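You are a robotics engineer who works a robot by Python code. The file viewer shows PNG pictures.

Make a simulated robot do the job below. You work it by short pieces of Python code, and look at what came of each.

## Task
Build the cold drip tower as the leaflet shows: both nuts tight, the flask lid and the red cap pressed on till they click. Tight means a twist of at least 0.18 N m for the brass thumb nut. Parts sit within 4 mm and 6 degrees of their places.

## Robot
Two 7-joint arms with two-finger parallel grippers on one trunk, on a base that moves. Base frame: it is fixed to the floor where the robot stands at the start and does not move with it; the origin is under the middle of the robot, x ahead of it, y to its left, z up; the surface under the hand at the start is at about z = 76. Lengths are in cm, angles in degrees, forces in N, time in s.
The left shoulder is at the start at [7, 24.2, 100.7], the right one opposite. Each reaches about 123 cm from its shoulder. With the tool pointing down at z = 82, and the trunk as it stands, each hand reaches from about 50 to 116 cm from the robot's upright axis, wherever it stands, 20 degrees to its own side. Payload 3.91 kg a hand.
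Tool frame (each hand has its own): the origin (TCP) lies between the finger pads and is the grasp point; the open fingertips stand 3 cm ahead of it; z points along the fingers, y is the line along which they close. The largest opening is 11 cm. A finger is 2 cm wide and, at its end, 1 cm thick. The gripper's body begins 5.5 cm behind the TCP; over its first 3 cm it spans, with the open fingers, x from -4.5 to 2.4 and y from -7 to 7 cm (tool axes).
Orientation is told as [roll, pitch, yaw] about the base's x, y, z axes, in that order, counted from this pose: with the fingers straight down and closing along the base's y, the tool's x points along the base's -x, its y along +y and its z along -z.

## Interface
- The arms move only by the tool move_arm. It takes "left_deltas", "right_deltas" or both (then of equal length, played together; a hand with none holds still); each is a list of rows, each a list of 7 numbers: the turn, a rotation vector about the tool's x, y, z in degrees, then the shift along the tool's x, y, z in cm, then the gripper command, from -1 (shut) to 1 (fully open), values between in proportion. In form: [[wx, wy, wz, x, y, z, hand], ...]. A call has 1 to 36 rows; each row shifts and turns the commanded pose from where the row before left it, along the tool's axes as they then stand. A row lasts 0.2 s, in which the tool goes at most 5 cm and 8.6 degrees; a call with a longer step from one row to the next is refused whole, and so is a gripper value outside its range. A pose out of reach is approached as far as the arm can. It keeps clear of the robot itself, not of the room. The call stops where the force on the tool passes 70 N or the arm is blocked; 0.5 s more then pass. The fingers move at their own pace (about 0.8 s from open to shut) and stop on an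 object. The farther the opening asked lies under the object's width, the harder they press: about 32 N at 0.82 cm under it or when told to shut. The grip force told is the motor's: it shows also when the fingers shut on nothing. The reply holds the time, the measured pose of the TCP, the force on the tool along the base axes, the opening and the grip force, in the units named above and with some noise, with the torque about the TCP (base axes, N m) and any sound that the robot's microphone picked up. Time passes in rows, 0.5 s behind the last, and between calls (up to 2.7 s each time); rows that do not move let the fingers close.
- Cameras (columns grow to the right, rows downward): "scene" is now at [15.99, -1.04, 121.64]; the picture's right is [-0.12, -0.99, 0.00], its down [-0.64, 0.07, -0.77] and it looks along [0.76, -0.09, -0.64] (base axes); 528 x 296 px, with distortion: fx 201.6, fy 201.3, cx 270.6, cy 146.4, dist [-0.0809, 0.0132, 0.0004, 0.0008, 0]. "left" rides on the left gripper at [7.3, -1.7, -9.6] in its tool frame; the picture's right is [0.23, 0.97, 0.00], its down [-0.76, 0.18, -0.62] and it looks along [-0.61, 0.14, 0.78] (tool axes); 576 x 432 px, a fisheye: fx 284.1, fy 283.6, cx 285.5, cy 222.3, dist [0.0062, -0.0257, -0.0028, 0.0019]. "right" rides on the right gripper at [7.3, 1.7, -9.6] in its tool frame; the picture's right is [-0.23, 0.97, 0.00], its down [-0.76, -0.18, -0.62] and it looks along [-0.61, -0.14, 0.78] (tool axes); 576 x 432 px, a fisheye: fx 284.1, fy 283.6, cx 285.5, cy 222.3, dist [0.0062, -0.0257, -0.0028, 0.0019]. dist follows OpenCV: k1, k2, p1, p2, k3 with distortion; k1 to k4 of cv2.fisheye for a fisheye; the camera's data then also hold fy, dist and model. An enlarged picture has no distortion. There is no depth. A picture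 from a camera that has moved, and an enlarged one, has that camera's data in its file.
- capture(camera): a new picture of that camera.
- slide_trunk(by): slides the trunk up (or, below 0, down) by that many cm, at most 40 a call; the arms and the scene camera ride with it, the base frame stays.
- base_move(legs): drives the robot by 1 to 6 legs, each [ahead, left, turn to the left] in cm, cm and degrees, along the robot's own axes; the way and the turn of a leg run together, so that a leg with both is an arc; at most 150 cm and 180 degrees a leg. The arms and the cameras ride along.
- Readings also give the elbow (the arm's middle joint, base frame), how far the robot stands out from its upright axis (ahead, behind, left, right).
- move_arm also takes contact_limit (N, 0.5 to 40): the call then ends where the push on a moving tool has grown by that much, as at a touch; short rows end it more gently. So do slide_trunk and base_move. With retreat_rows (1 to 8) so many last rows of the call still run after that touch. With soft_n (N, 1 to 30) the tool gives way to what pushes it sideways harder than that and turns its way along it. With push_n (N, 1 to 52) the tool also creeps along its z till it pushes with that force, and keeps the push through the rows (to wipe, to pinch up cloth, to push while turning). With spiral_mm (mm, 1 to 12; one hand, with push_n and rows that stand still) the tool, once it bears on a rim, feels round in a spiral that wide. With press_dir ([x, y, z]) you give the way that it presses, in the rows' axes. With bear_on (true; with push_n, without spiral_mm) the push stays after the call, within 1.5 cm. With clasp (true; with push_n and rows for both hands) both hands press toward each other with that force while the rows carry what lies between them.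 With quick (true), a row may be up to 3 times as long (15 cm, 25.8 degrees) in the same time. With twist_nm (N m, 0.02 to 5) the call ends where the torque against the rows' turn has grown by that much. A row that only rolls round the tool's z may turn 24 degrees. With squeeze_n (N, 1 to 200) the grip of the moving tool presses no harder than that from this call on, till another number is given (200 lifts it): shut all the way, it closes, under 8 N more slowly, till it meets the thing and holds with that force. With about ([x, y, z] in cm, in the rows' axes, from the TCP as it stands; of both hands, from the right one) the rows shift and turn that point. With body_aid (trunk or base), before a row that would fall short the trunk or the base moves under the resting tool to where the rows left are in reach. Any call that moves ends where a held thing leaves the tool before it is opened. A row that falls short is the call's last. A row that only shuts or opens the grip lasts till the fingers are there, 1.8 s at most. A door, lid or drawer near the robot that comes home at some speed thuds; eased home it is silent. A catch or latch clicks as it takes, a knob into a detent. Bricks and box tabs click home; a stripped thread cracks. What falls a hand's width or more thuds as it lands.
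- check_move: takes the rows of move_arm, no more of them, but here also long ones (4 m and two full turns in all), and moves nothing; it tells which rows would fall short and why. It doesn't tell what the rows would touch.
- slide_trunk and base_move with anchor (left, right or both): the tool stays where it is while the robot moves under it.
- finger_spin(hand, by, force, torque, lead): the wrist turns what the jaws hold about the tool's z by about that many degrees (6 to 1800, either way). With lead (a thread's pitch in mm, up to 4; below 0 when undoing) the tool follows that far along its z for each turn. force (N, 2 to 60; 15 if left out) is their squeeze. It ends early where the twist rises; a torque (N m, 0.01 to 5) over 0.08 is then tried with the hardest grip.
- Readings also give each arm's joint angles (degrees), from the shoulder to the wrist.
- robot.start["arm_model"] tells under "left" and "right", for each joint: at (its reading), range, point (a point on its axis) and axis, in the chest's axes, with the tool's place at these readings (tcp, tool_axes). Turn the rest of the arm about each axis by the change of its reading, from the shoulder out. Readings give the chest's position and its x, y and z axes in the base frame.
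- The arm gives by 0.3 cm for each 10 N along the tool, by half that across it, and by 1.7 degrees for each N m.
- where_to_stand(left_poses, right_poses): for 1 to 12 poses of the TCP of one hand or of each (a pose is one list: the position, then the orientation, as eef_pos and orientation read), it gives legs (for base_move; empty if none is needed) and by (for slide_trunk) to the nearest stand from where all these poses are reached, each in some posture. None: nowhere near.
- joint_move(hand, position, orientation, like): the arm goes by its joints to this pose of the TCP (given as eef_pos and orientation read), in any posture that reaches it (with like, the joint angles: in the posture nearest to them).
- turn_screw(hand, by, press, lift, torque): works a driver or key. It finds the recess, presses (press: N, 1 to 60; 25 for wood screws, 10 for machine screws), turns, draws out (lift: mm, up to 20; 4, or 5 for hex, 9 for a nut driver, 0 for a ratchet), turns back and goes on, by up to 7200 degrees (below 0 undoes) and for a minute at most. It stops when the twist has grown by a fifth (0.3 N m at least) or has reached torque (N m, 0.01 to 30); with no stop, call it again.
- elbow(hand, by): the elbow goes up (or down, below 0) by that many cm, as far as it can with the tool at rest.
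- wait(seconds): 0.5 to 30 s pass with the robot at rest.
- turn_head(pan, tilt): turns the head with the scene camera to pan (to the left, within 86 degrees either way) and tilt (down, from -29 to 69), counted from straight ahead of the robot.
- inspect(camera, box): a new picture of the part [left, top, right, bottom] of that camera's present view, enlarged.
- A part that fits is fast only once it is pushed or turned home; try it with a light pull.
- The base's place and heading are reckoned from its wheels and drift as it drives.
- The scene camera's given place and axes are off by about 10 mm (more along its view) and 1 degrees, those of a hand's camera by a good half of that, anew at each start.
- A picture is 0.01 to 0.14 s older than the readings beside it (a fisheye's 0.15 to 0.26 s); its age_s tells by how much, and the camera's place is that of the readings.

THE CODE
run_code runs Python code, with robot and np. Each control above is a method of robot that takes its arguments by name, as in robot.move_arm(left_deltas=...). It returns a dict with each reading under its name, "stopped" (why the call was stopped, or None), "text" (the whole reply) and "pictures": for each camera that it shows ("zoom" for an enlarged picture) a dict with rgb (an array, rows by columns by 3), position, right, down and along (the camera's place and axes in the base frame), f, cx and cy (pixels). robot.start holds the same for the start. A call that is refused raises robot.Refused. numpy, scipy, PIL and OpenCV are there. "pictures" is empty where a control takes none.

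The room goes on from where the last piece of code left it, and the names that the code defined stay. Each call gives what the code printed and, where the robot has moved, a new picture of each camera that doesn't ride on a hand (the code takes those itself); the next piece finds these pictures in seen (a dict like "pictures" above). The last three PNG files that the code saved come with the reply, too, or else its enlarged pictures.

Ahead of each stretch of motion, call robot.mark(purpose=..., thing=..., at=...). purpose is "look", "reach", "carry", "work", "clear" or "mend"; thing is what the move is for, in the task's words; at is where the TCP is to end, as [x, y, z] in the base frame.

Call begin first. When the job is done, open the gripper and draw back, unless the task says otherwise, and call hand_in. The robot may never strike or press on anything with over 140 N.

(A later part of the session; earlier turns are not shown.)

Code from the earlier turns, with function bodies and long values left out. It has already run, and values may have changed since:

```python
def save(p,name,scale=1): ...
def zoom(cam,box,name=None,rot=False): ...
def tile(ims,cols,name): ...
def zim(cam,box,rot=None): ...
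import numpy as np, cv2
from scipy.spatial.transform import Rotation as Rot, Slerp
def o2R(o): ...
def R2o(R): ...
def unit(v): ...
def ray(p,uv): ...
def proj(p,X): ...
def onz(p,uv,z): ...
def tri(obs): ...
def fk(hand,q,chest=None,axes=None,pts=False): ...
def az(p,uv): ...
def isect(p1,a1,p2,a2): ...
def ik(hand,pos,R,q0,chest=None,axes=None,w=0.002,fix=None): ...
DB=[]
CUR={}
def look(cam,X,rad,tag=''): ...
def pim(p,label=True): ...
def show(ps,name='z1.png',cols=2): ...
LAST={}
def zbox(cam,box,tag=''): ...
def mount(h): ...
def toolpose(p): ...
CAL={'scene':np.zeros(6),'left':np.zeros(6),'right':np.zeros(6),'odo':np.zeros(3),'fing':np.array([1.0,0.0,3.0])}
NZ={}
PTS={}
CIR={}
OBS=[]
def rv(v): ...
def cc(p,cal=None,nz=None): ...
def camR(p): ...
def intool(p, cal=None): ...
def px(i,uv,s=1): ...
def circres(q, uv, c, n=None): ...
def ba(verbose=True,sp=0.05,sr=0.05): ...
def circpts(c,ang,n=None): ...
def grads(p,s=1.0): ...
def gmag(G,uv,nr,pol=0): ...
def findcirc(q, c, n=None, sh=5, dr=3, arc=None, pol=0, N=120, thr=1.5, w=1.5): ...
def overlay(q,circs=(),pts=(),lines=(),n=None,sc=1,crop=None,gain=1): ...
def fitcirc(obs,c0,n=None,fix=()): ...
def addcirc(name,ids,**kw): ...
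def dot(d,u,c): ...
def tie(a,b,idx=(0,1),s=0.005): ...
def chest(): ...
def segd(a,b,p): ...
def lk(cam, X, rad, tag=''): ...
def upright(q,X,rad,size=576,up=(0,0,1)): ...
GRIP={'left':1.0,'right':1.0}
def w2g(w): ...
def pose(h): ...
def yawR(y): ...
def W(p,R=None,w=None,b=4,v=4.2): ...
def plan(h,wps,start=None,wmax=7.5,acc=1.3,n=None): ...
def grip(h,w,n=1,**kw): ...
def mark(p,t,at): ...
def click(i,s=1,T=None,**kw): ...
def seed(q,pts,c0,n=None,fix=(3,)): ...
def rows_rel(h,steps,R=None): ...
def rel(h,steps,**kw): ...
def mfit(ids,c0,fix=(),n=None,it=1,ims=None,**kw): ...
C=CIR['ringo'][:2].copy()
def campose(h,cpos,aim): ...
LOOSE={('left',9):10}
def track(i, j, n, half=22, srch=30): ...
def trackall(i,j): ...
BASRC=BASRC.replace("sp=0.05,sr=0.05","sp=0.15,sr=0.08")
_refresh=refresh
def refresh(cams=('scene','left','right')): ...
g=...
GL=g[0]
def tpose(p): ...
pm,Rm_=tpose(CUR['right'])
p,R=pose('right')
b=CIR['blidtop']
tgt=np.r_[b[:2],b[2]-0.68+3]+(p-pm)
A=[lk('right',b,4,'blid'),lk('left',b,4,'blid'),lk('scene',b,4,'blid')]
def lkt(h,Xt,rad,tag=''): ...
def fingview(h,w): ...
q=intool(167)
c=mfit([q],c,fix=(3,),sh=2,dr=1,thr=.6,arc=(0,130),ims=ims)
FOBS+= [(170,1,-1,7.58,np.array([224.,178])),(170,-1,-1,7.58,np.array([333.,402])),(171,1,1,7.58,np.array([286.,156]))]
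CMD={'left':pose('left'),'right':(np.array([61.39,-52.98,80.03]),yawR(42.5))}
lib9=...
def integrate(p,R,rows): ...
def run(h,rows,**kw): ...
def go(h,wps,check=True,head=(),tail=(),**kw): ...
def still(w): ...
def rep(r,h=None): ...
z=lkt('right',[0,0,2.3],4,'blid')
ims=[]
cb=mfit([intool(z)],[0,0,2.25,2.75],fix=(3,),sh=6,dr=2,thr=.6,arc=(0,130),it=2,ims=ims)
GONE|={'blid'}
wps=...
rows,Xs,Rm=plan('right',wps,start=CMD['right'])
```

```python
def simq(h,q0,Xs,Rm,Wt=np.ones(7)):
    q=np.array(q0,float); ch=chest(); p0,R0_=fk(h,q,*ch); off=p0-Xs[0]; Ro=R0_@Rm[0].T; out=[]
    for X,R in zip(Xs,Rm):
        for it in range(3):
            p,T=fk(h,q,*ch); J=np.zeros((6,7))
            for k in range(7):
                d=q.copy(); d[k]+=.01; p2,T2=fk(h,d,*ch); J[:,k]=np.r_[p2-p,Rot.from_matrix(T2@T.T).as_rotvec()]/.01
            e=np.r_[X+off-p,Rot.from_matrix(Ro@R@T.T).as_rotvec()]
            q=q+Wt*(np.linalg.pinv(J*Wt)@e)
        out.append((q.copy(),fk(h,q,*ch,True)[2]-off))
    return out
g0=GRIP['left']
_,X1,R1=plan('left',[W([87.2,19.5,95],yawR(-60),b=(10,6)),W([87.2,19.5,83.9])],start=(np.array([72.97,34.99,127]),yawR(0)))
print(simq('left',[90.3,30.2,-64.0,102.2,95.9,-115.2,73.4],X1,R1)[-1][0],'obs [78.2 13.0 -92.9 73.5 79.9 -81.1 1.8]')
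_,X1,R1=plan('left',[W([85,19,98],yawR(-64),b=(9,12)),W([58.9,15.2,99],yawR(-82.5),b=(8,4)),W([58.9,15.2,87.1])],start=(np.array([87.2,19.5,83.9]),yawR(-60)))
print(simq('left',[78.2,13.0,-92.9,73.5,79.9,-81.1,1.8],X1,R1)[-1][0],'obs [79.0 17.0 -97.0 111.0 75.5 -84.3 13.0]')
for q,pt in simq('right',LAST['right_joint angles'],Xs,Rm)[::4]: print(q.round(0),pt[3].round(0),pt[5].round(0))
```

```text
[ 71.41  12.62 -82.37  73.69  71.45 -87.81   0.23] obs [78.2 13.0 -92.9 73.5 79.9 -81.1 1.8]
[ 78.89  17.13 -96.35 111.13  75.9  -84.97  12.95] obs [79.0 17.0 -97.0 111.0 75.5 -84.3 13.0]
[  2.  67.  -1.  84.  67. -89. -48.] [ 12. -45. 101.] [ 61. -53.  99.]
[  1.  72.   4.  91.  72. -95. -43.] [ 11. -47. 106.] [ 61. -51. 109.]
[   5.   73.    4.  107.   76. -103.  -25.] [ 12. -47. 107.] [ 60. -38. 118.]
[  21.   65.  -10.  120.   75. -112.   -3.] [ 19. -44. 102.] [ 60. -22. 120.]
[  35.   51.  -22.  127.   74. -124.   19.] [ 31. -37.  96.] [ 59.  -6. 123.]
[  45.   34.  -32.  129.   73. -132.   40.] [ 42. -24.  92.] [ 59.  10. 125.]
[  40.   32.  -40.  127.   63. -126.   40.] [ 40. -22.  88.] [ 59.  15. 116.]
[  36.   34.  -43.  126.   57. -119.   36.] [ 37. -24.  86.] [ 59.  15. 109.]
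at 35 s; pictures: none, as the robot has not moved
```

```python
for j1 in [35,50,65,80]:
    q,e,pt=ik('right',CMD['right'][0],CMD['right'][1],[j1,75,-j1,84,80,-75,-45],*chest(),fix={0:j1})
    print('start',q.round(0),e,pt[3])
    for q,pt in simq('right',q,Xs,Rm)[4::8]: print('  ',q.round(0),pt[3].round(0),pt[5].round(0))
```

```text
start [ 35.  82. -54.  83.  85. -71. -44.] 0.00022288538547204326 [ 14.46 -48.52 115.29]
   [ 39.  87. -51.  90.  87. -78. -40.] [ 12. -49. 119.] [ 61. -51. 109.]
   [ 47.  79. -46. 118.  84. -95.  -0.] [ 18. -48. 116.] [ 60. -22. 120.]
   [  59.   46.  -52.  128.   82. -114.   44.] [ 42. -32. 105.] [ 59.  10. 125.]
   [  50.   43.  -61.  125.   66. -105.   44.] [ 40. -30.  97.] [ 59.  15. 109.]
start [ 50.  83. -71.  83.  88. -69. -43.] 0.00021590164872417033 [ 15.13 -48.65 117.1 ]
   [ 55.  87. -68.  90.  88. -77. -40.] [ 12. -49. 120.] [ 61. -51. 109.]
   [ 62.  81. -62. 118.  86. -92.   0.] [ 18. -48. 119.] [ 60. -22. 120.]
   [  70.   50.  -64.  128.   86. -106.   45.] [ 42. -35. 112.] [ 59.  10. 125.]
   [ 60.  46. -73. 125.  71. -98.  47.] [ 42. -32. 104.] [ 59.  15. 109.]
start [ 65.  83. -89.  83.  90. -67. -43.] 0.00021453863558652627 [ 15.73 -48.69 118.57]
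   [ 71.  87. -84.  90.  89. -76. -40.] [ 13. -49. 121.] [ 61. -51. 109.]
   [ 77.  82. -79. 118.  87. -89.   0.] [ 18. -48. 121.] [ 60. -22. 120.]
   [ 82.  53. -78. 128.  89. -97.  46.] [ 42. -36. 119.] [ 59.  10. 125.]
   [ 72.  47. -86. 125.  75. -89.  50.] [ 44. -33. 111.] [ 59.  15. 109.]
start [  80.   83. -106.   83.   92.  -65.  -43.] 0.0002342790494762099 [ 16.38 -48.67 119.99]
   [  86.   87. -101.   90.   90.  -76.  -40.] [ 13. -49. 122.] [ 61. -51. 109.]
   [ 92.  82. -96. 118.  89. -87.   0.] [ 18. -48. 123.] [ 60. -22. 120.]
   [ 95.  53. -93. 128.  93. -89.  45.] [ 42. -37. 126.] [ 59.  10. 125.]
   [  84.   47. -101.  125.   78.  -80.   52.] [ 46. -32. 118.] [ 59.  15. 109.]
at 35 s; pictures: none, as the robot has not moved
```

```python
mark('carry','brown lid',[GL[0],GL[1],88.6])
go('right',[W([61,-51,97],b=(12,14)),W([GL[0],GL[1]-.5,106.8],yawR(27.5),b=(5,4)),W([GL[0],GL[1],100],v=3)])
q=LAST['right_joint angles']
_,X1,R1=plan('right',[W([GL[0],GL[1],88.6])],start=CMD['right']); s=simq('right',q,X1,R1)[-1]; print(s[0],s[1][3],s[1][5])
refresh()
show([lk('left',[57,12,105],14,'arm'),CUR['right']])
```

```text
t 40.7 stopped: None
right pos [58.88, 15.05, 99.93] ori [0.2, 0.2, 27.6] F [-0.2, 1.0, 0.6] M [0.01, 0.01, 0.06] w 5.58 gf 18.0 q [70.9, 47.1, -72.7, 128.5, 81.4, -100.0, 50.9] elb [44.19, -32.7, 111.34]
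24 rows; at [ 58.77  15.23 100.05] [ 0.23  0.06 27.6 ] err [-0.14  0.02  0.05] [0.18 0.16 0.1 ]
[ 63.53  47.33 -78.29 126.02  70.62 -93.38  48.47] [ 43.35 -32.48 105.51] [ 58.74  15.11 107.59]
at 41 s; pictures: scene, z1.png
```

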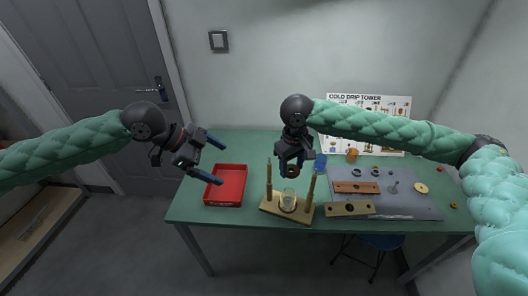

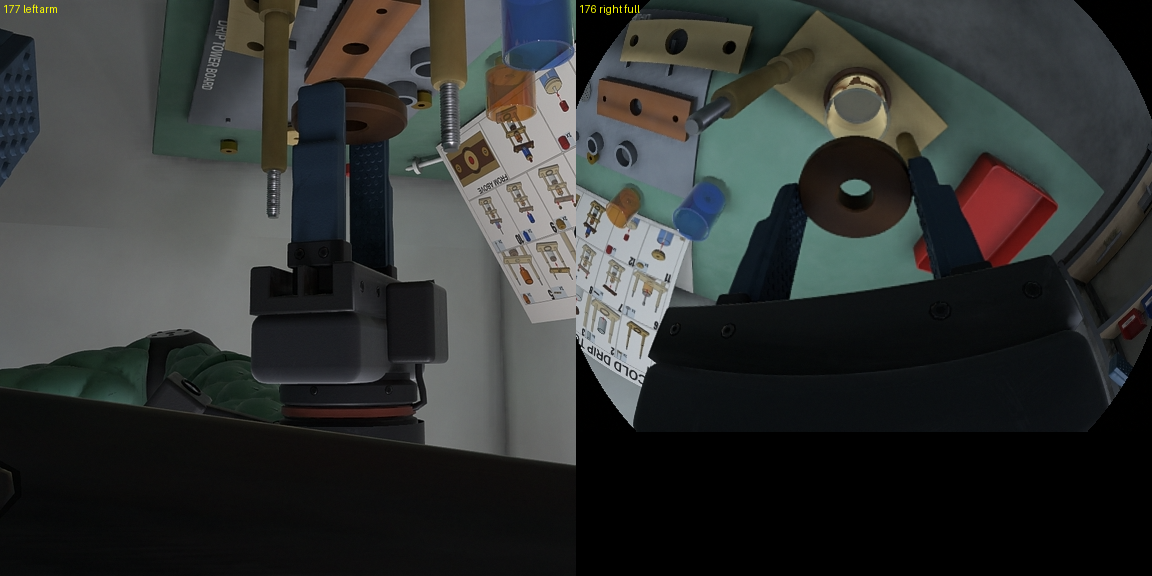

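```python
A=[lk('right',GL,3.8,'glass'),lk('right',PTS['studR'],1.2,'studR'),lk('right',CIR['shR'],2,'shR'),lk('right',PTS['midC'],9,'mid'),lk('right',PTS['topC'],9,'top'),lk('right',(78,-2,81),5.5,'blue'),lk('right',(81,-19,80),6,'orange'),lk('right',(72,-25,78),6,'rings'),lk('left',[*GL[:2],97.5],4,'blid')]
show(A,'z1.png',3)
B=[lk('scene',[*GL[:2],97.5],4,'blid'),lk('scene',[*C,82],6,'glass'),lk('scene',PTS['studL'],3,'studL'),lk('scene',PTS['studR'],3,'studR')]; show(B,'z2.png')
```

```text
at 41 s; pictures: z1.png, z2.png
```

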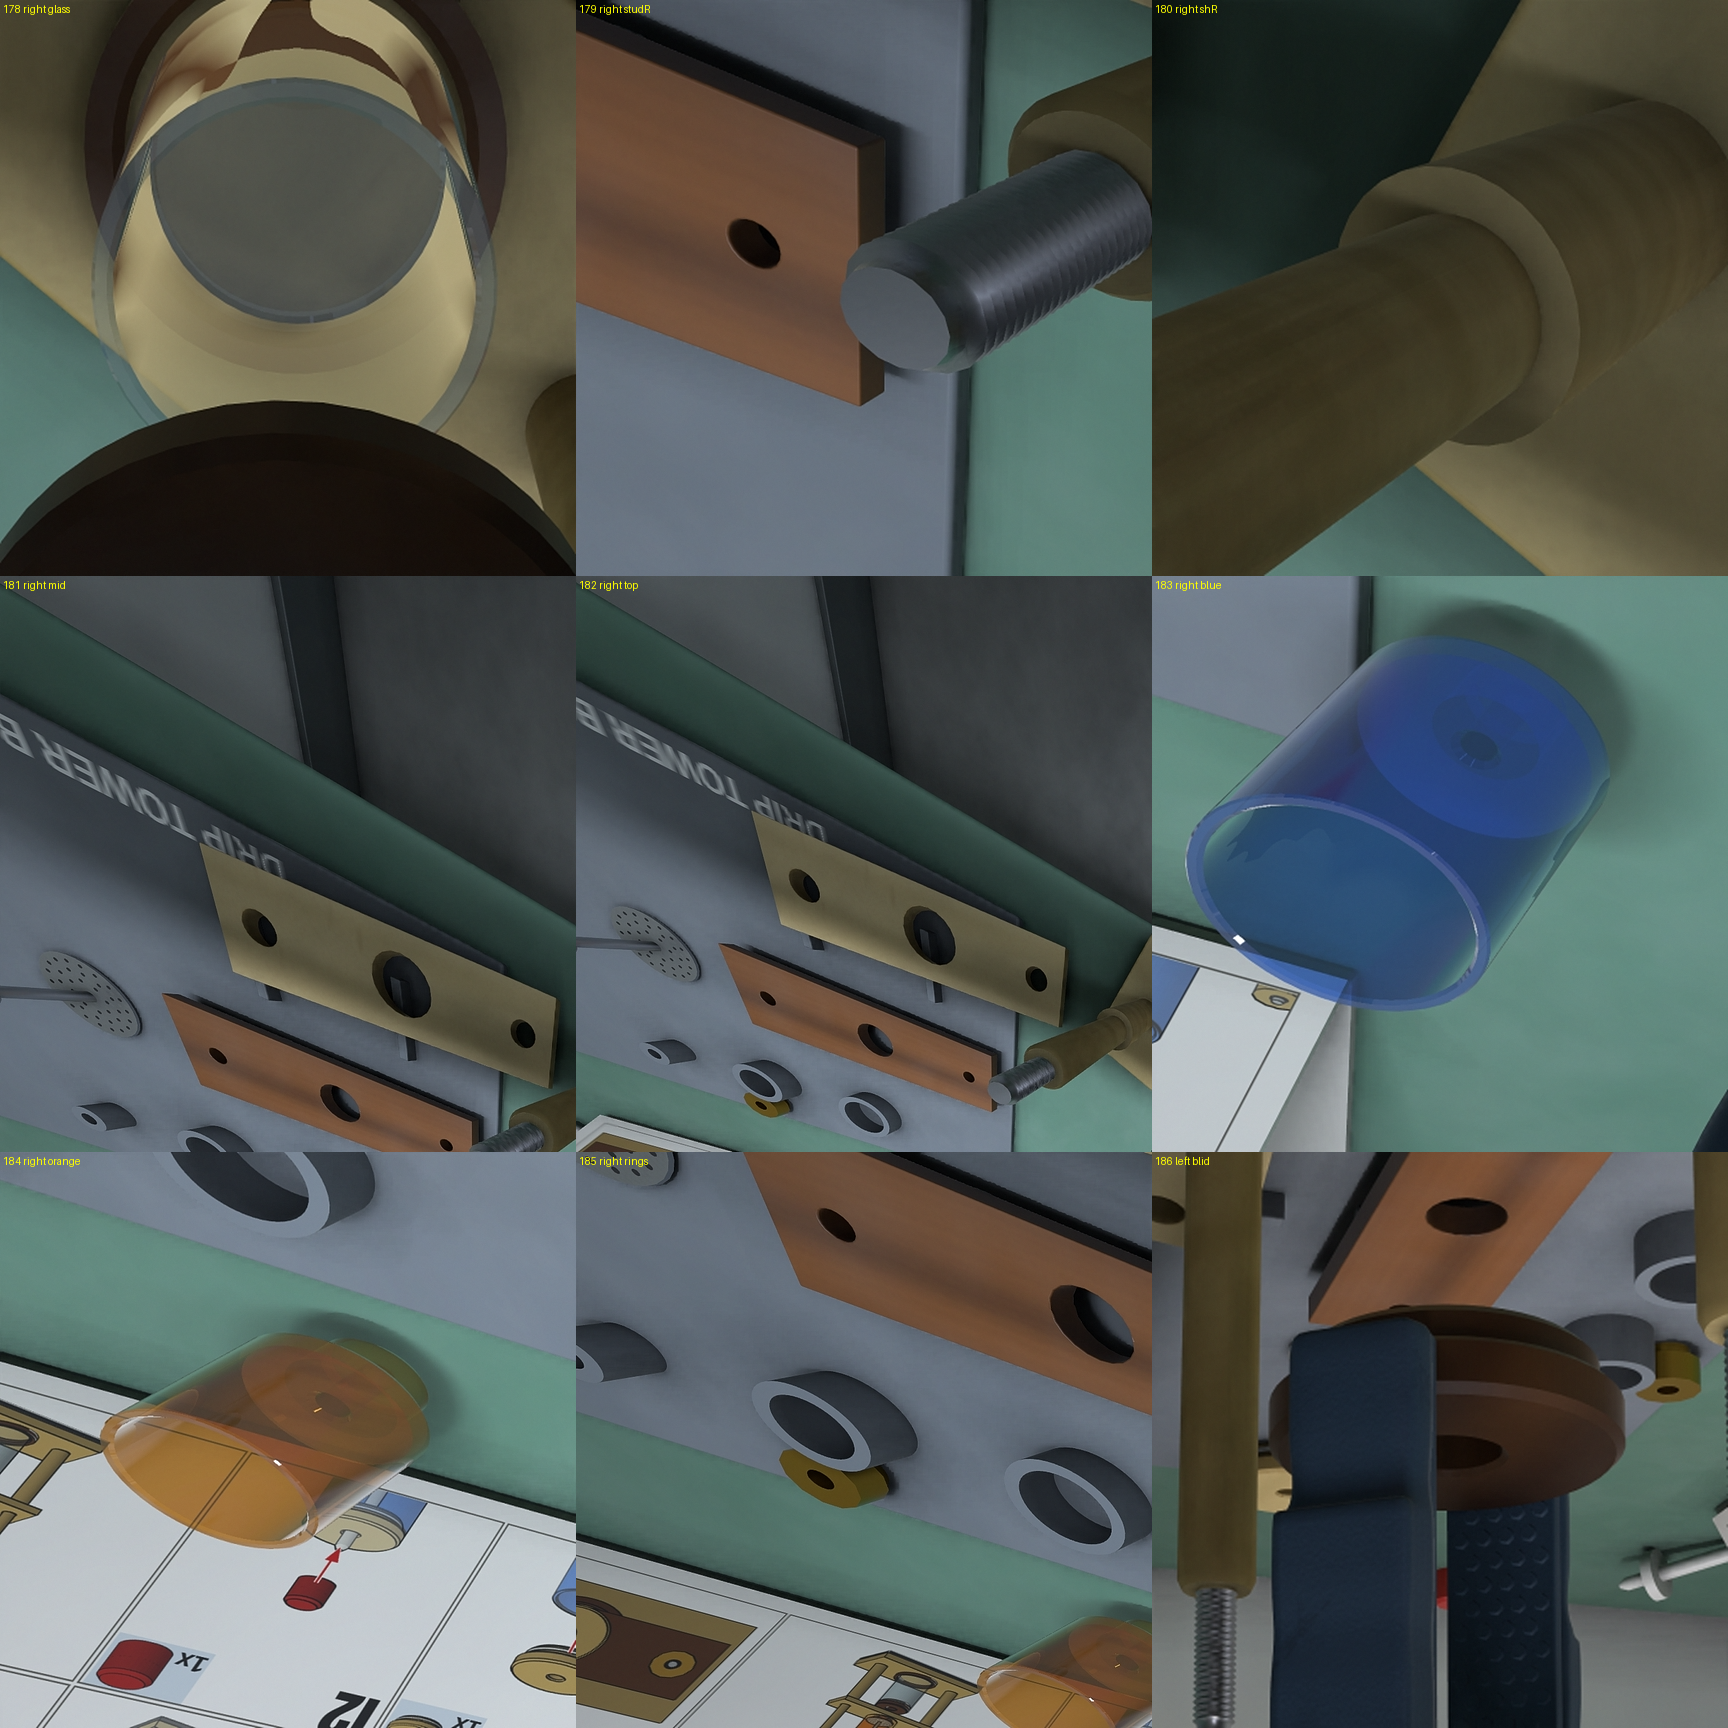

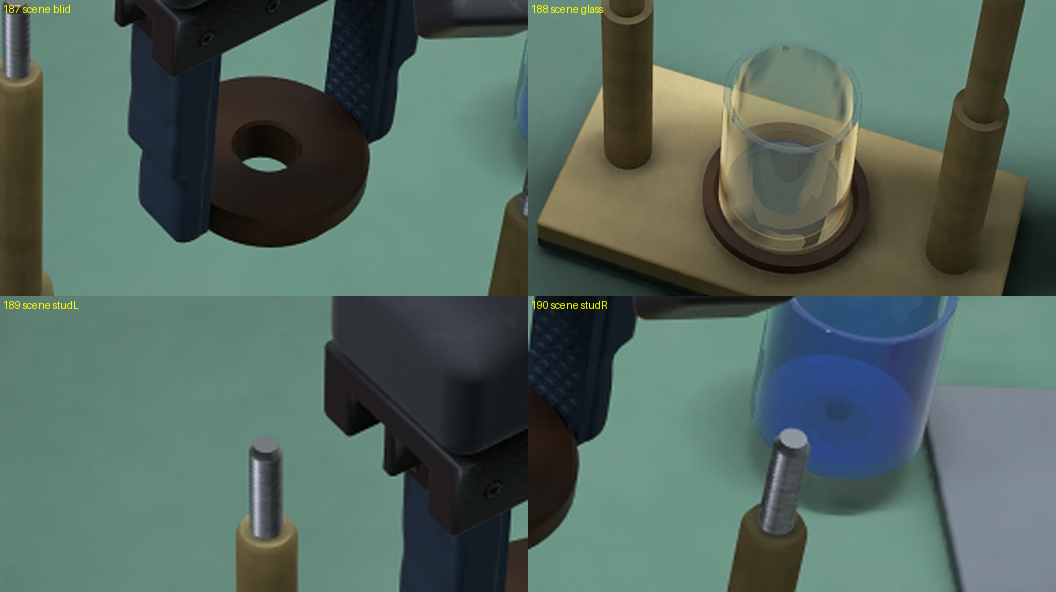

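```python
click(179,studR=(895,318),topL=(754,243));click(181,midR=(259,927),midC=(402,986),midL=(523,1033),topR=(218,1056),topC=(340,1102),socket=(89,1119))
click(185,topR=(837,1225),topC=(1092,1324),nut2=(821,1480),bigring=(1065,1507),leafN=(673,1664))
click(189,studL=(265,443));click(190,studR=(794,438));trackall(150,188)
ba(False)
ims=addcirc('shR',[180,188],arc=(0,110),sh=8,dr=2,thr=.7)+addcirc('ringo',[178],arc=(180,95),pol=1,sh=6,dr=2,thr=.7);addcirc('ringb',[188],arc=(0,75),pol=1,sh=4,dr=1)
ba(['ringo','ringb','shL','shR','studL','studR','midL','midC','midR']); print(NZ[('right',CUR['right']['stop'])])
g=fitcirc([(cc(145),np.array([(178,441),(413,441),(295,367),(295,521.)])),(cc(150),np.array([(197,95),(336,100),(263,40),(268,153.)])),(cc(178),np.array([(92,285),(496,285),(295,77),(145,425.),(435,428)]))],[*C,85.2,2.9]); print(g); GL=g[0]
z=lkt('right',[0,0,2.3],4,'blid'); cb=mfit([intool(z)],cb,fix=(3,),sh=4,dr=2,thr=.4,arc=(0,130),ims=ims)
pm,Rm_=tpose(CUR['right']); lid=pm+Rm_@cb[:3]; print('lid',lid,R2o(Rm_))
show(ims+[overlay(cc(i),[np.r_[lid,2.75],np.r_[lid-[0,0,.8],2.9],np.r_[lid-[0,0,1.3],2.5]],gain=2) for i in (186,187)],'z1.png',3)
```

```text
rms 3.54 prior rms 0.44
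  big (185, 'pt', 'leafN') 204.0 [-197.74  -50.05]
scene [ 1.08 -0.83 -0.53 -0.55 -0.03  0.08] +- [0.1  0.09 0.13 0.05 0.06 0.05]
left [0.55 0.09 0.66 0.3  0.1  0.44] +- [0.02 0.03 0.07 0.04 0.06 0.05]
right [ 0.35 -0.15 -0.12 -0.02 -0.07  0.02] +- [0.02 0.03 0.08 0.06 0.05 0.05]
odo [-0.12 -0.77 -0.06] +- [0.08 0.09 0.04]
fing [0.98 0.11 3.  ] +- [0.01 0.03 0.03]
rms 3.46 prior rms 0.41
  big (185, 'pt', 'leafN') 206.4 [-200.03  -50.82]
scene [ 1.07 -0.84 -0.53 -0.56 -0.02  0.09] +- [0.1  0.09 0.13 0.05 0.06 0.05]
left [0.55 0.09 0.67 0.31 0.1  0.44] +- [0.02 0.03 0.07 0.04 0.06 0.05]
right [ 0.34 -0.13 -0.11  0.05 -0.05  0.01] +- [0.02 0.03 0.08 0.06 0.05 0.05]
odo [-0.11 -0.77 -0.07] +- [0.08 0.09 0.04]
fing [0.98 0.11 3.  ] +- [0.01 0.03 0.03]
midC [54.31 -7.88 78.51] [0.06 0.06 0.08]
midL [55.08 -0.45 78.15] [0.06 0.06 0.08]
midR [ 53.57 -15.36  78.88] [0.06 0.06 0.08]
studL [ 62.18  21.82 101.  ] [0.06 0.06 0.07]
studR [ 55.24   8.51 101.  ] [0.06 0.06 0.07]
ringb [58.71 15.17 78.24  3.7 ] [0.06 0.06 0.08 0.01]
ringo [58.71 15.16 78.82  3.7 ] [0.06 0.06 0.08 0.01]
shL [62.18 21.82 88.52  1.1 ] [0.06 0.06 0.07 0.  ]
shR [55.25  8.51 88.53  1.1 ] [0.06 0.06 0.07 0.  ]
[ 0.01 -0.03  0.08 -0.06 -0.03  0.02]
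(array([58.84, 15.22, 85.66,  2.9 ]), [0.79, 0.19, 0.56])
  fit [0.   0.05 1.99 2.75] [0.55] [57]
lid [58.78 15.28 97.98] [ 0.21  0.01 27.57]
at 41 s; pictures: z1.png
```

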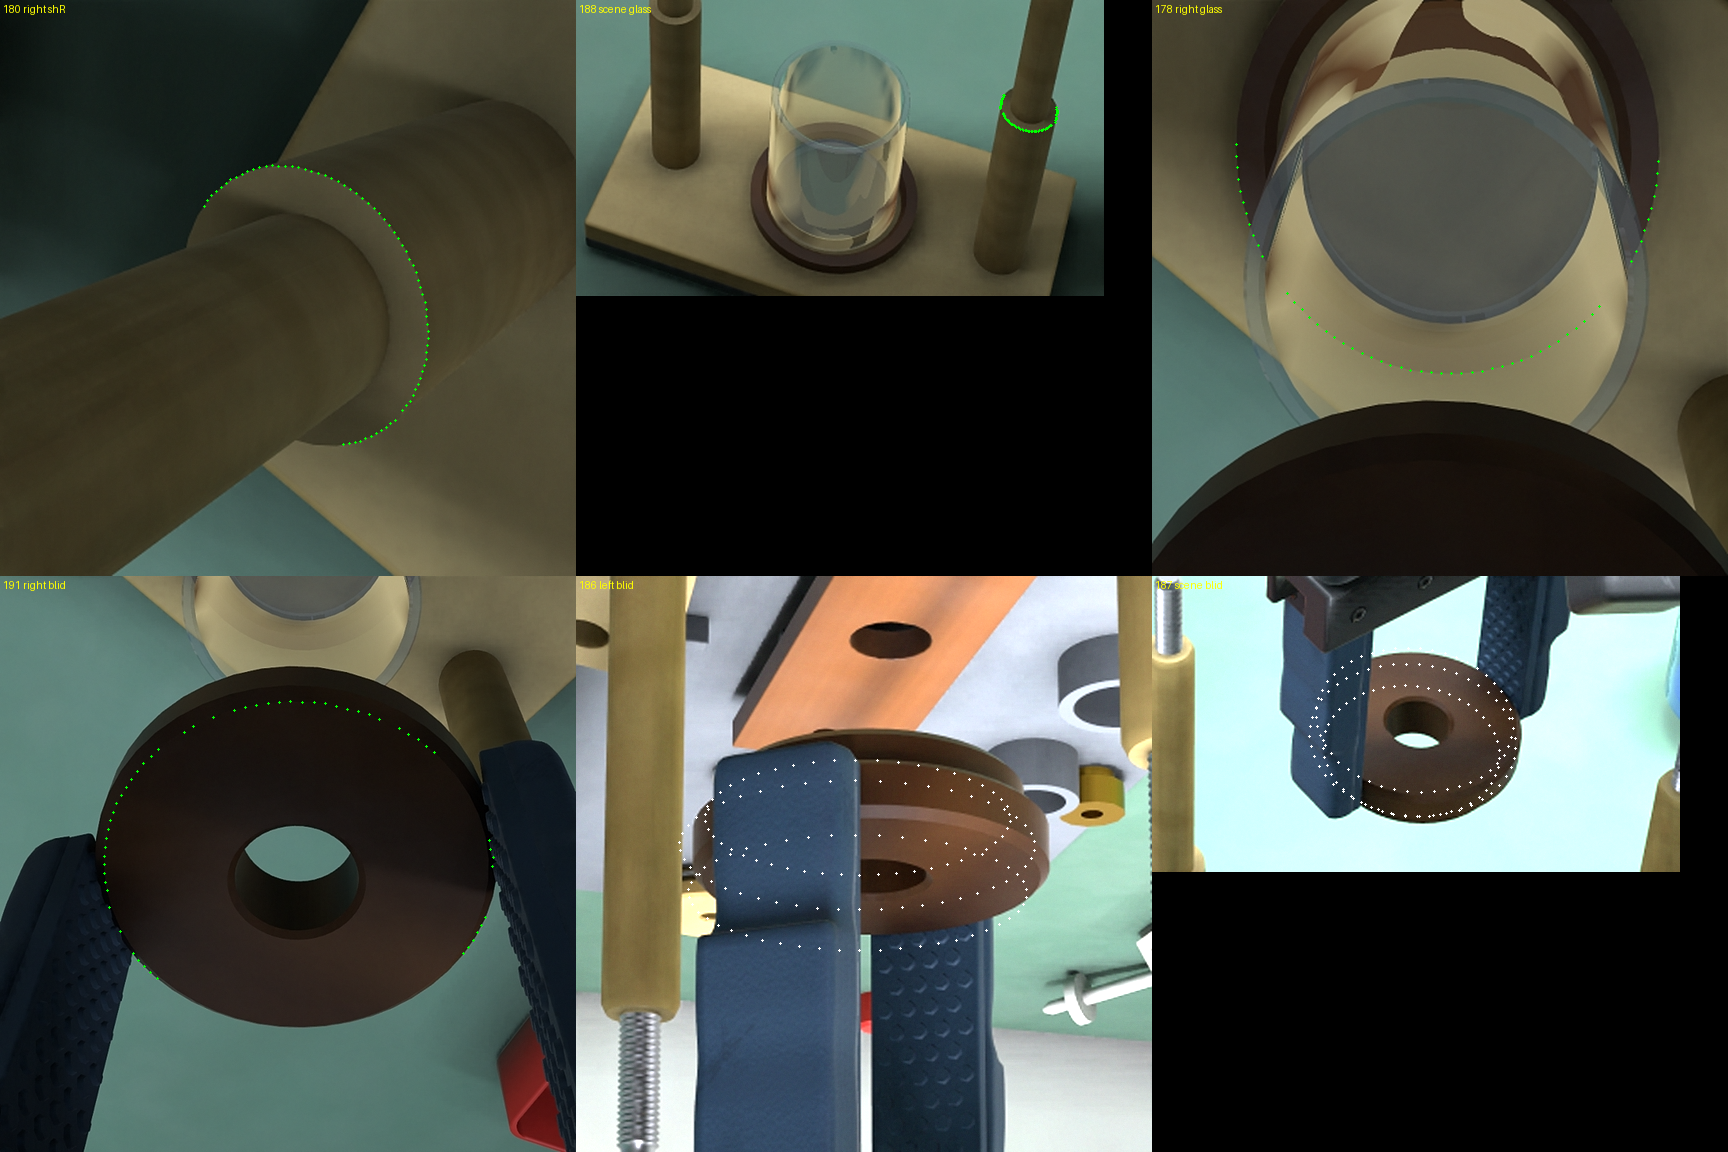

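```python
OBS[:]=[o for o in OBS if not(o[0]==185 and o[2]=='leafN')]
click(186,topC=(1467,1217),nut2=(1668,1390),rodtip=(1620,1586))
z1=lk('left',PTS['studL'],3,'studL');z2=lk('left',PTS['studR'],3,'studR'); print(trackall(146,z1),trackall(147,z2))
ba(['ringo']); print(NZ[('left',CUR['left']['stop'])])
X,e=tri([(cc(191),(297,304.5)),(cc(187),(266,144)),(cc(186),px(186,(1448,1452)))]); print(X,e)
pm,Rm_=tpose(CUR['right']); print('in tool',Rm_.T@(X-pm))
d=np.r_[GL[:2]-X[:2],GL[2]+0.9+1.4-X[2]]; print(d)
go('right',[W(CMD['right'][0]+d,v=2.5)])
refresh()
A=[lk('right',GL+[0,0,1,0],4,'glass'),lk('left',GL+[0,0,1,0],4,'glass'),lk('scene',GL+[0,0,1,0],4,'glass'),lk('left',[57,12,103],8,'arm')]
show([overlay(cc(a),gain=1.6) for a in A])
```

```text
['studL', 'nut2', 'leafN', 'rodtip'] ['nut1']
rms 0.25 prior rms 0.41
scene [ 1.07 -0.82 -0.51 -0.54 -0.02  0.09] +- [0.1  0.09 0.12 0.05 0.06 0.05]
left [0.55 0.09 0.68 0.29 0.1  0.43] +- [0.02 0.02 0.07 0.04 0.06 0.05]
right [ 0.34 -0.14 -0.1   0.04 -0.06  0.  ] +- [0.02 0.03 0.08 0.06 0.05 0.05]
odo [-0.1  -0.76 -0.07] +- [0.08 0.09 0.04]
fing [0.98 0.1  3.  ] +- [0.01 0.03 0.03]
ringo [58.73 15.16 78.8   3.7 ] [0.05 0.06 0.07 0.01]
[-0.11  0.08 -0.   -0.04 -0.03 -0.05]
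[58.86 15.21 97.74] [0.069, 0.079, 0.027]
in tool [-0.03 -0.05  2.22]
[-0.02  0.   -9.78]
t 42.3 stopped: None
right pos [58.8, 15.08, 90.17] ori [-0.1, -0.2, 27.6] F [-0.4, -0.1, -0.1] M [0.02, 0.02, -0.02] w 5.58 gf 18.3 q [64.8, 47.3, -77.9, 126.5, 71.7, -94.3, 48.9] elb [42.77, -32.76, 107.02]
6 rows; at [58.81 15.06 90.1 ] [ 0.01 -0.17 27.58] err [-0.07 -0.15 -0.12] [ 0.09 -0.15  0.08]
at 42 s; pictures: scene, z1.png
```

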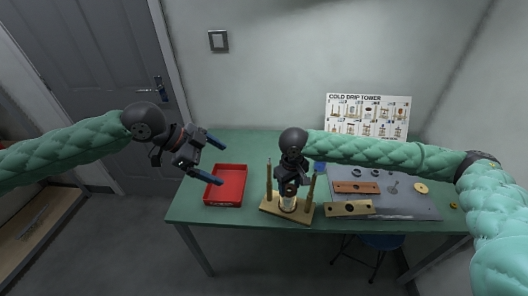

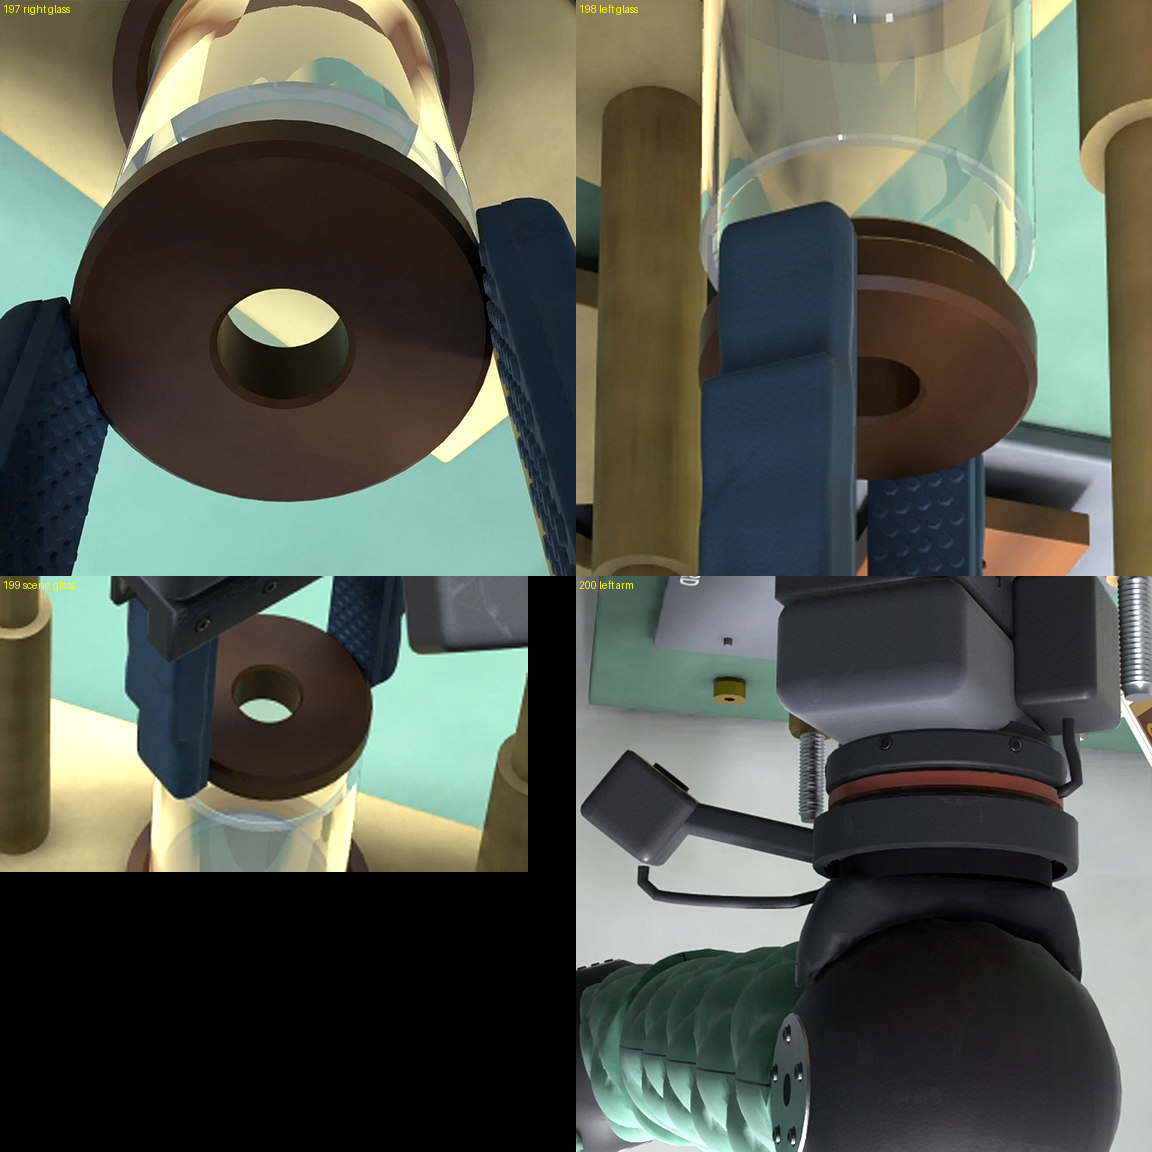

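```python
ims=[]
g=fitcirc([(cc(198),np.array([(124,240),(460,240),(290,134.)])),(cc(199),np.array([(256,256.),(320,237),(195,232)])),(cc(197),np.array([(280,81.),(180,116),(400,118)]))],GL,fix=(3,)); print(g)
g=mfit([197,198,199],g[0],fix=(3,),arc=(0,70),sh=2,dr=1,ims=ims)
X,e=tri([(cc(197),(283,350)),(cc(199),(267,113)),(cc(198),(292,388))]); print(X,e)
l=mfit([197,198,199],np.r_[X-[0,0,.8],2.9],fix=(3,),arc=(0,75),sh=4,dr=1,ims=ims)
show(ims,'z1.png',3)
```

```text
(array([58.85, 15.28, 85.68,  2.9 ]), [0.25, 1.71, 0.36])
  fit [58.83 15.25 85.65  2.9 ] [1.02, 0.44, 0.54] [20, 44, 39]
[58.82 15.11 88.12] [0.064, 0.048, 0.054]
  fit [58.8  15.08 87.34  2.9 ] [0.63, 0.72, 3.9] [46, 37, 38]
at 42 s; pictures: z1.png
```

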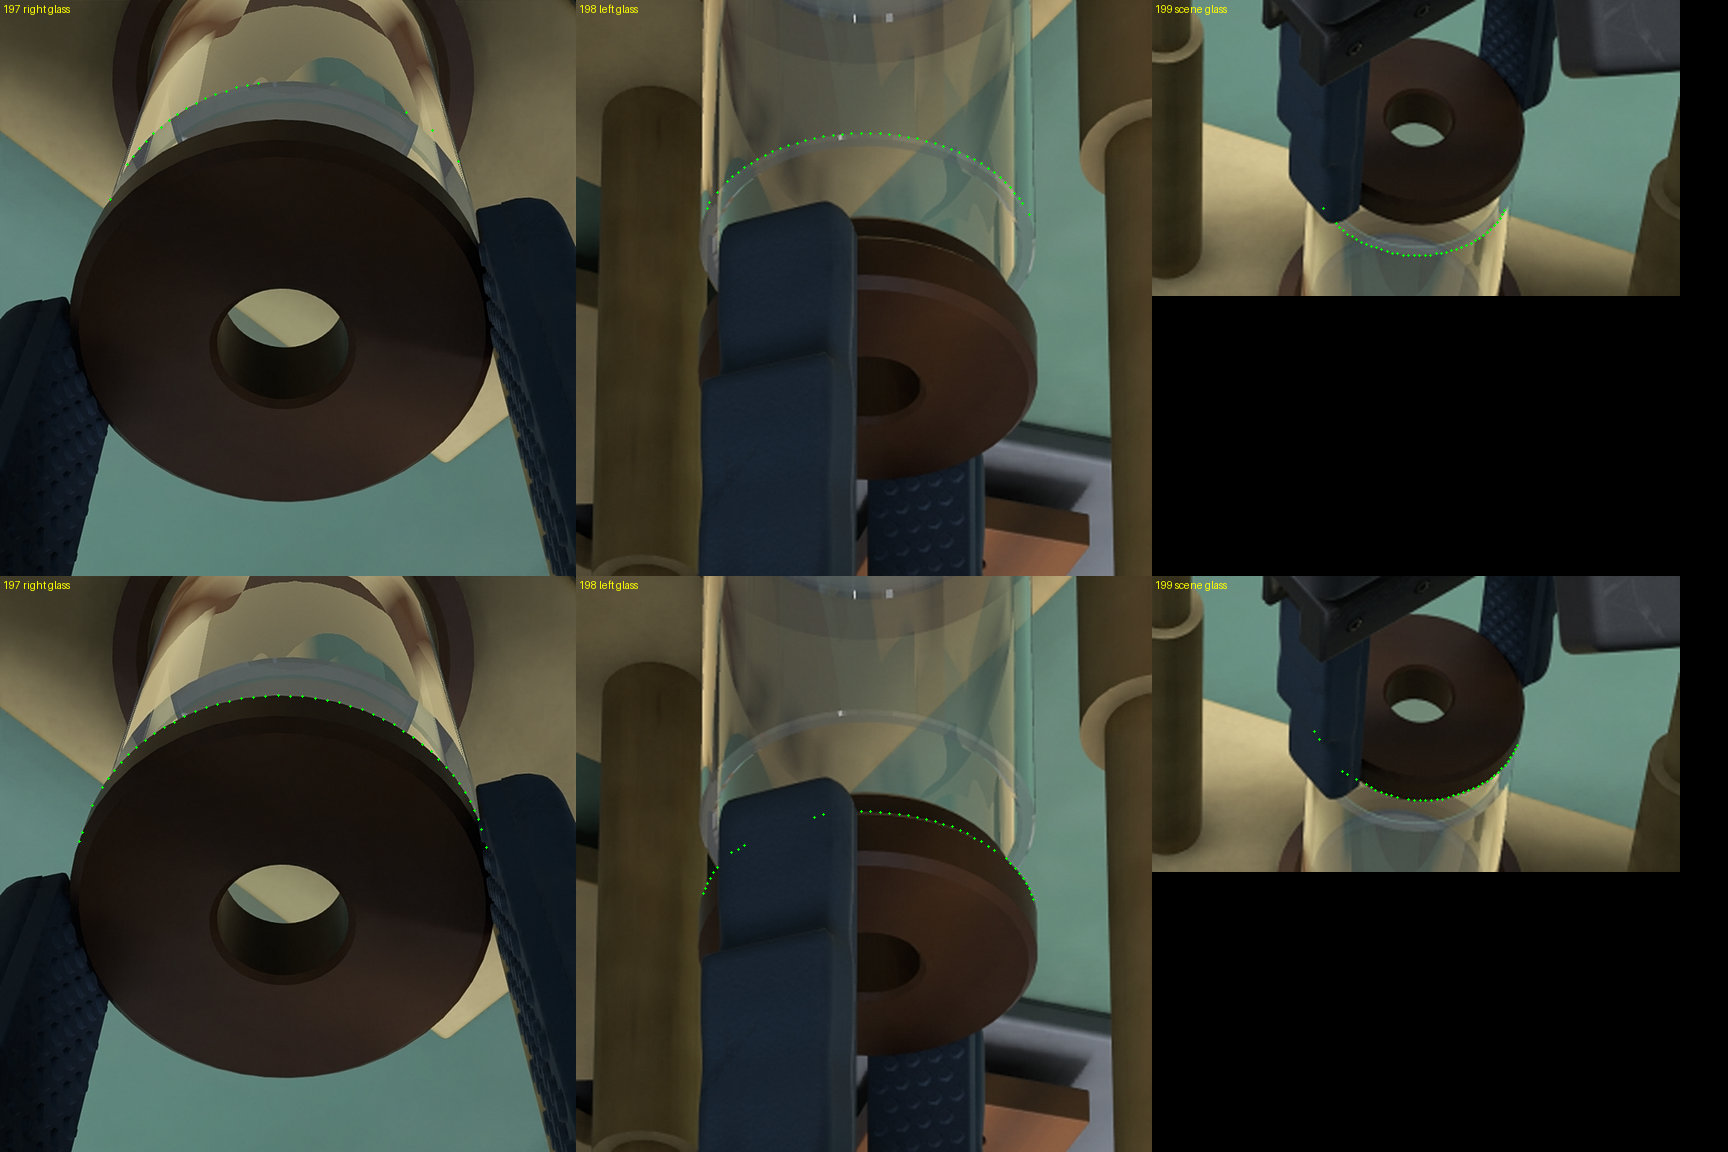

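```python
z0=pose('right')[0][2]
r=rel('right',[([.03,.13,-.5],2),([0,0,-.6],2),([0,0,-1.1],7)],contact_limit=9)
print('down',z0-pose('right')[0][2])
refresh()
A=[lk('right',GL,4,'glass'),lk('left',GL,4,'glass'),lk('scene',GL,4,'glass')]
show([overlay(cc(a),gain=1.6) for a in A],cols=3)
```

```text
t 44.9 stopped: stopped in row 10 (right hand): the force on the tool changed by as much as was asked; the commanded pose now lies on the row's line, as far along as the tool got
right pos [58.8, 15.14, 88.7] ori [-0.1, -0.2, 27.6] F [0.6, -0.1, -0.1] M [0.01, -0.01, 0.0] w 5.57 gf 18.4 q [63.7, 47.2, -78.4, 126.0, 70.4, -93.6, 48.7] elb [42.68, -32.22, 106.17]
at [58.77 15.19 88.77] [-0.12 -0.16 27.59]
down 1.3276173059815903
at 45 s; pictures: scene, z1.png
```

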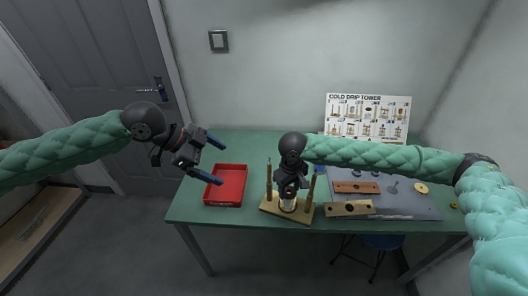

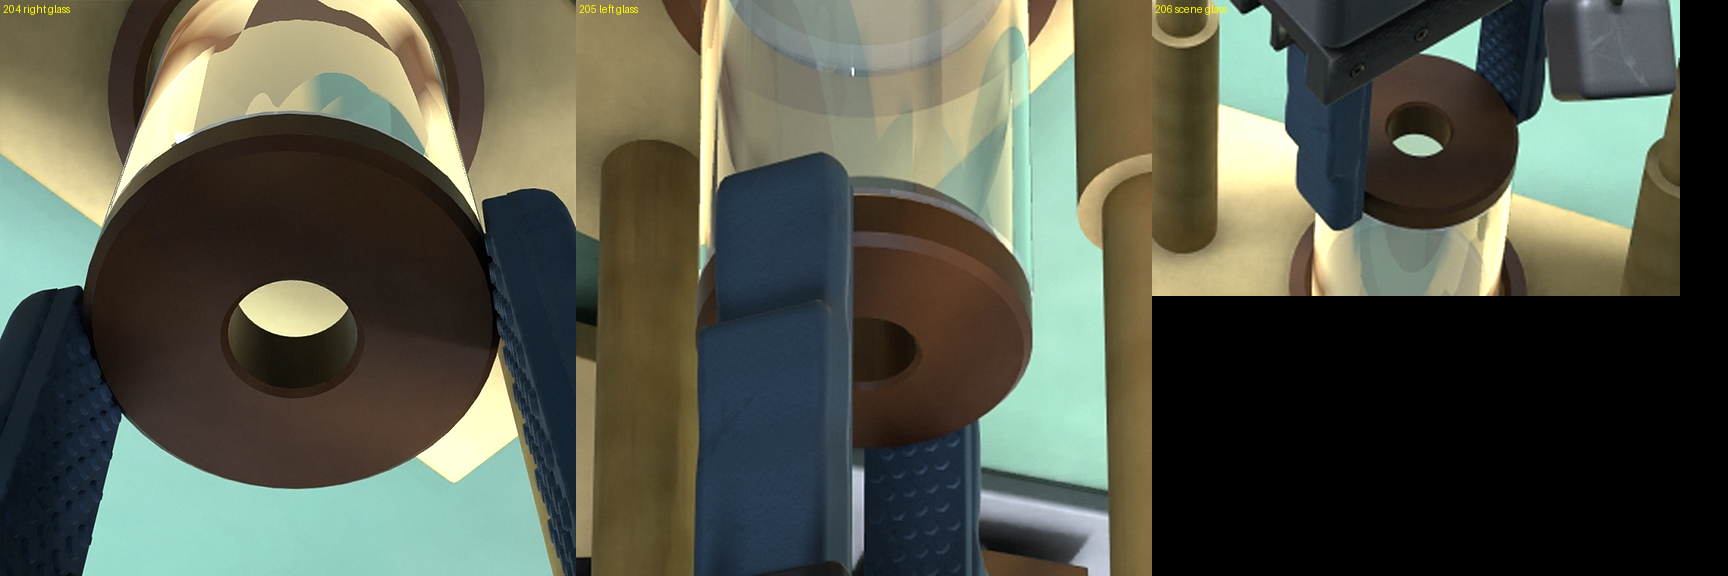

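```python
mark('work','brown lid',pose('right')[0]-[0,0,.2])
r=run('right',[still(0)]*4,push_n=18,bear_on=True); print(pose('right')[0])
refresh()
A=[lk('right',GL,4,'glass'),lk('left',GL,4,'glass'),lk('scene',GL,4,'glass')]
show([overlay(cc(a),gain=1.6) for a in A],cols=3)
```

```text
t 45.9 stopped: None
right pos [58.78, 15.16, 88.69] ori [-0.1, -0.3, 27.6] F [-2.4, -0.4, 18.7] M [0.0, 0.03, 0.01] w 5.57 gf 18.3 q [63.6, 47.1, -78.3, 125.9, 70.3, -93.4, 48.4] elb [42.52, -32.3, 106.06]
  * left_mean force: [-0.11, 0.13, 0.16]
  * right_mean force: [-1.39, -0.74, 14.23]
  * right_still pressing with: 18
[58.72 15.22 88.83]
at 46 s; pictures: scene, z1.png
```

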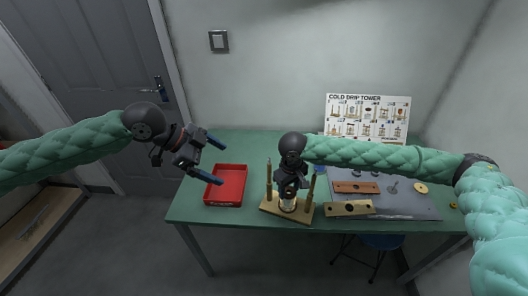

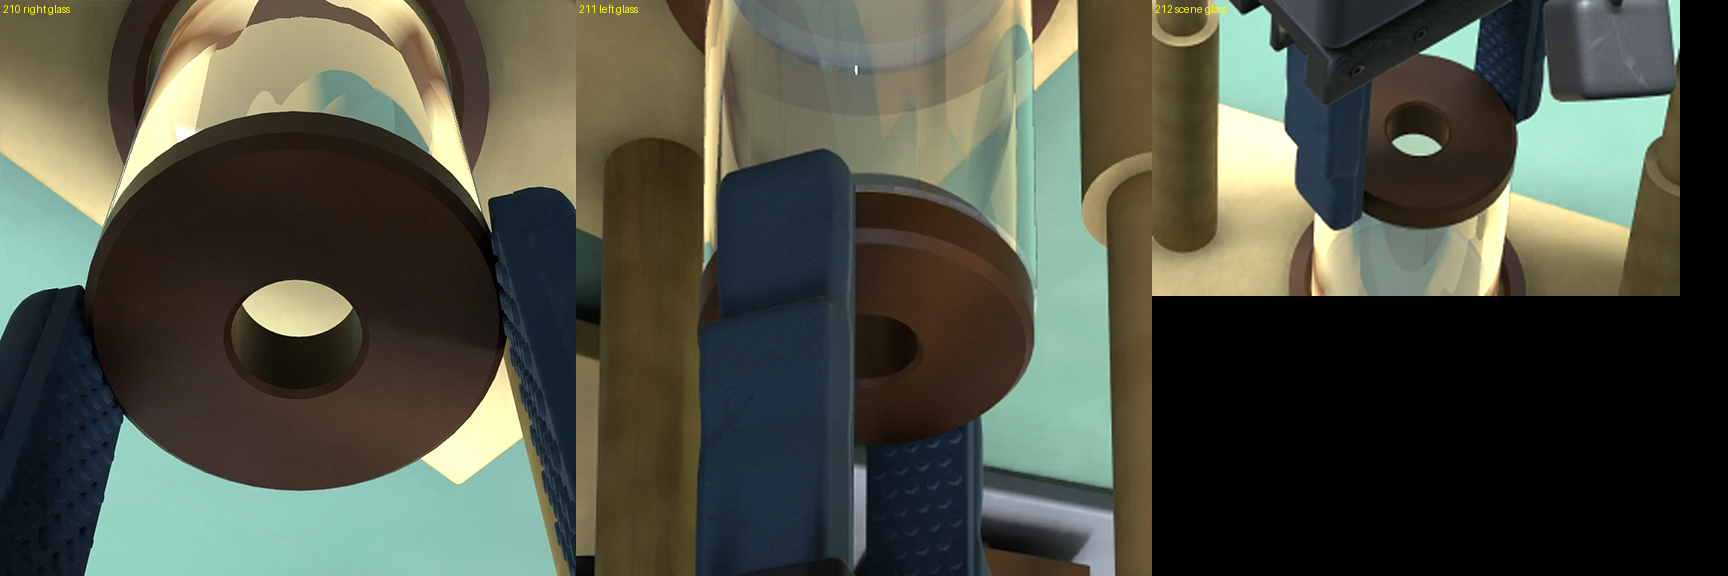

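```python
click(181,midFR=(200,843),midBR=(233,971),midFL=(557,998),midBL=(549,1088),topFR=(162,994),topBR=(202,1085))
click(86,midBL=(594,391),midBR=(954,375),midFR=(995,481),midFL=(617,499))
click(98,midFR=(1377,712),midBR=(1245,810),midBL=(1368,937),midFL=(1481,871),midBRb=(1224,796),midFRb=(1351,705))
click(179,topFL=(859,147),topBL=(860,406));click(79,topFR=(1230,746),topBR=(1247,934),topFL=(1724,707),topBL=(1699,901));click(87,topBL=(59,681),topBR=(435,696),topFR=(476,788),topFL=(80,772))
ba([n for n in PTS if n[:3] in('mid','top')]+['midFR','midBR','midFL','midBL','topFR','topBR','topFL','topBL'])
def board(pre):
    X=np.array([PTS[pre+k] for k in ['FR','BR','FL','BL','L','R','C']]); c=X.mean(0); U,S_,V=np.linalg.svd(X-c)
    n=V[2]*np.sign(V[2][2]); a=unit((X[2]+X[3]+X[4])-(X[0]+X[1]+X[5])); a=unit(a-(a@n)*n)
    print(pre,'c',c,'axis',a*100,'n',n*100,'w',np.linalg.norm(X[0]-X[1]),np.linalg.norm(X[2]-X[3]),'l',np.linalg.norm(X[0]-X[2])); return c,a,n
mc,ma,mn=board('mid'); tc,ta,tn=board('top')
def along(q,uv,X,d):
    r=ray(q,uv)[0]; t=np.linalg.lstsq(np.c_[d,-r],q['position']-X,rcond=None)[0]; return t[0]
print('thick',along(cc(98),px(98,(1224,796)),PTS['midBR'],-mn),along(cc(98),px(98,(1351,705)),PTS['midFR'],-mn),along(cc(179),px(179,(884,391)),PTS['topBL'],-tn))
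```

```text
rms 0.26 prior rms 0.41
scene [ 1.07 -0.82 -0.5  -0.54 -0.02  0.09] +- [0.1  0.09 0.12 0.05 0.06 0.05]
left [0.55 0.09 0.68 0.29 0.1  0.43] +- [0.02 0.02 0.07 0.04 0.06 0.05]
right [ 0.34 -0.14 -0.1   0.03 -0.05  0.01] +- [0.02 0.03 0.08 0.06 0.05 0.05]
odo [-0.1  -0.76 -0.07] +- [0.08 0.09 0.04]
fing [0.98 0.1  3.  ] +- [0.01 0.03 0.03]
midBL [58.17  1.3  78.4 ] [0.07 0.07 0.09]
midBR [ 56.25 -17.55  79.43] [0.07 0.07 0.08]
midC [54.34 -7.88 78.49] [0.06 0.06 0.08]
midFL [52.46  1.84 77.55] [0.06 0.07 0.09]
midFR [ 50.57 -17.03  78.5 ] [0.07 0.07 0.08]
midL [55.11 -0.45 78.13] [0.06 0.06 0.08]
midR [ 53.6  -15.36  78.86] [0.06 0.06 0.07]
topBL [67.75 -5.82 78.77] [0.06 0.06 0.09]
topBR [ 64.47 -24.48  78.74] [0.07 0.07 0.1 ]
topC [ 63.23 -14.62  78.84] [0.06 0.06 0.07]
topFL [62.06 -4.8  78.77] [0.06 0.06 0.08]
topFR [ 58.79 -23.47  78.79] [0.06 0.07 0.1 ]
topL [64.54 -7.26 78.82] [0.06 0.05 0.07]
topR [ 61.96 -22.02  78.82] [0.06 0.06 0.07]
mid c [54.36 -7.88 78.48] axis [10.02 99.36 -5.13] n [-14.84   6.59  98.67] w 5.78331971898308 5.7949683349926095 l 18.985588890023188
top c [ 63.26 -14.64  78.79] axis [17.25 98.5   0.02] n [  0.51  -0.11 100.  ] w 5.772155549916419 5.784027502184228 l 18.951563895054587
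thick 1.0071669094495956 0.8761911062294401 0.9537976407332301
at 46 s; pictures: none, as the robot has not moved
```

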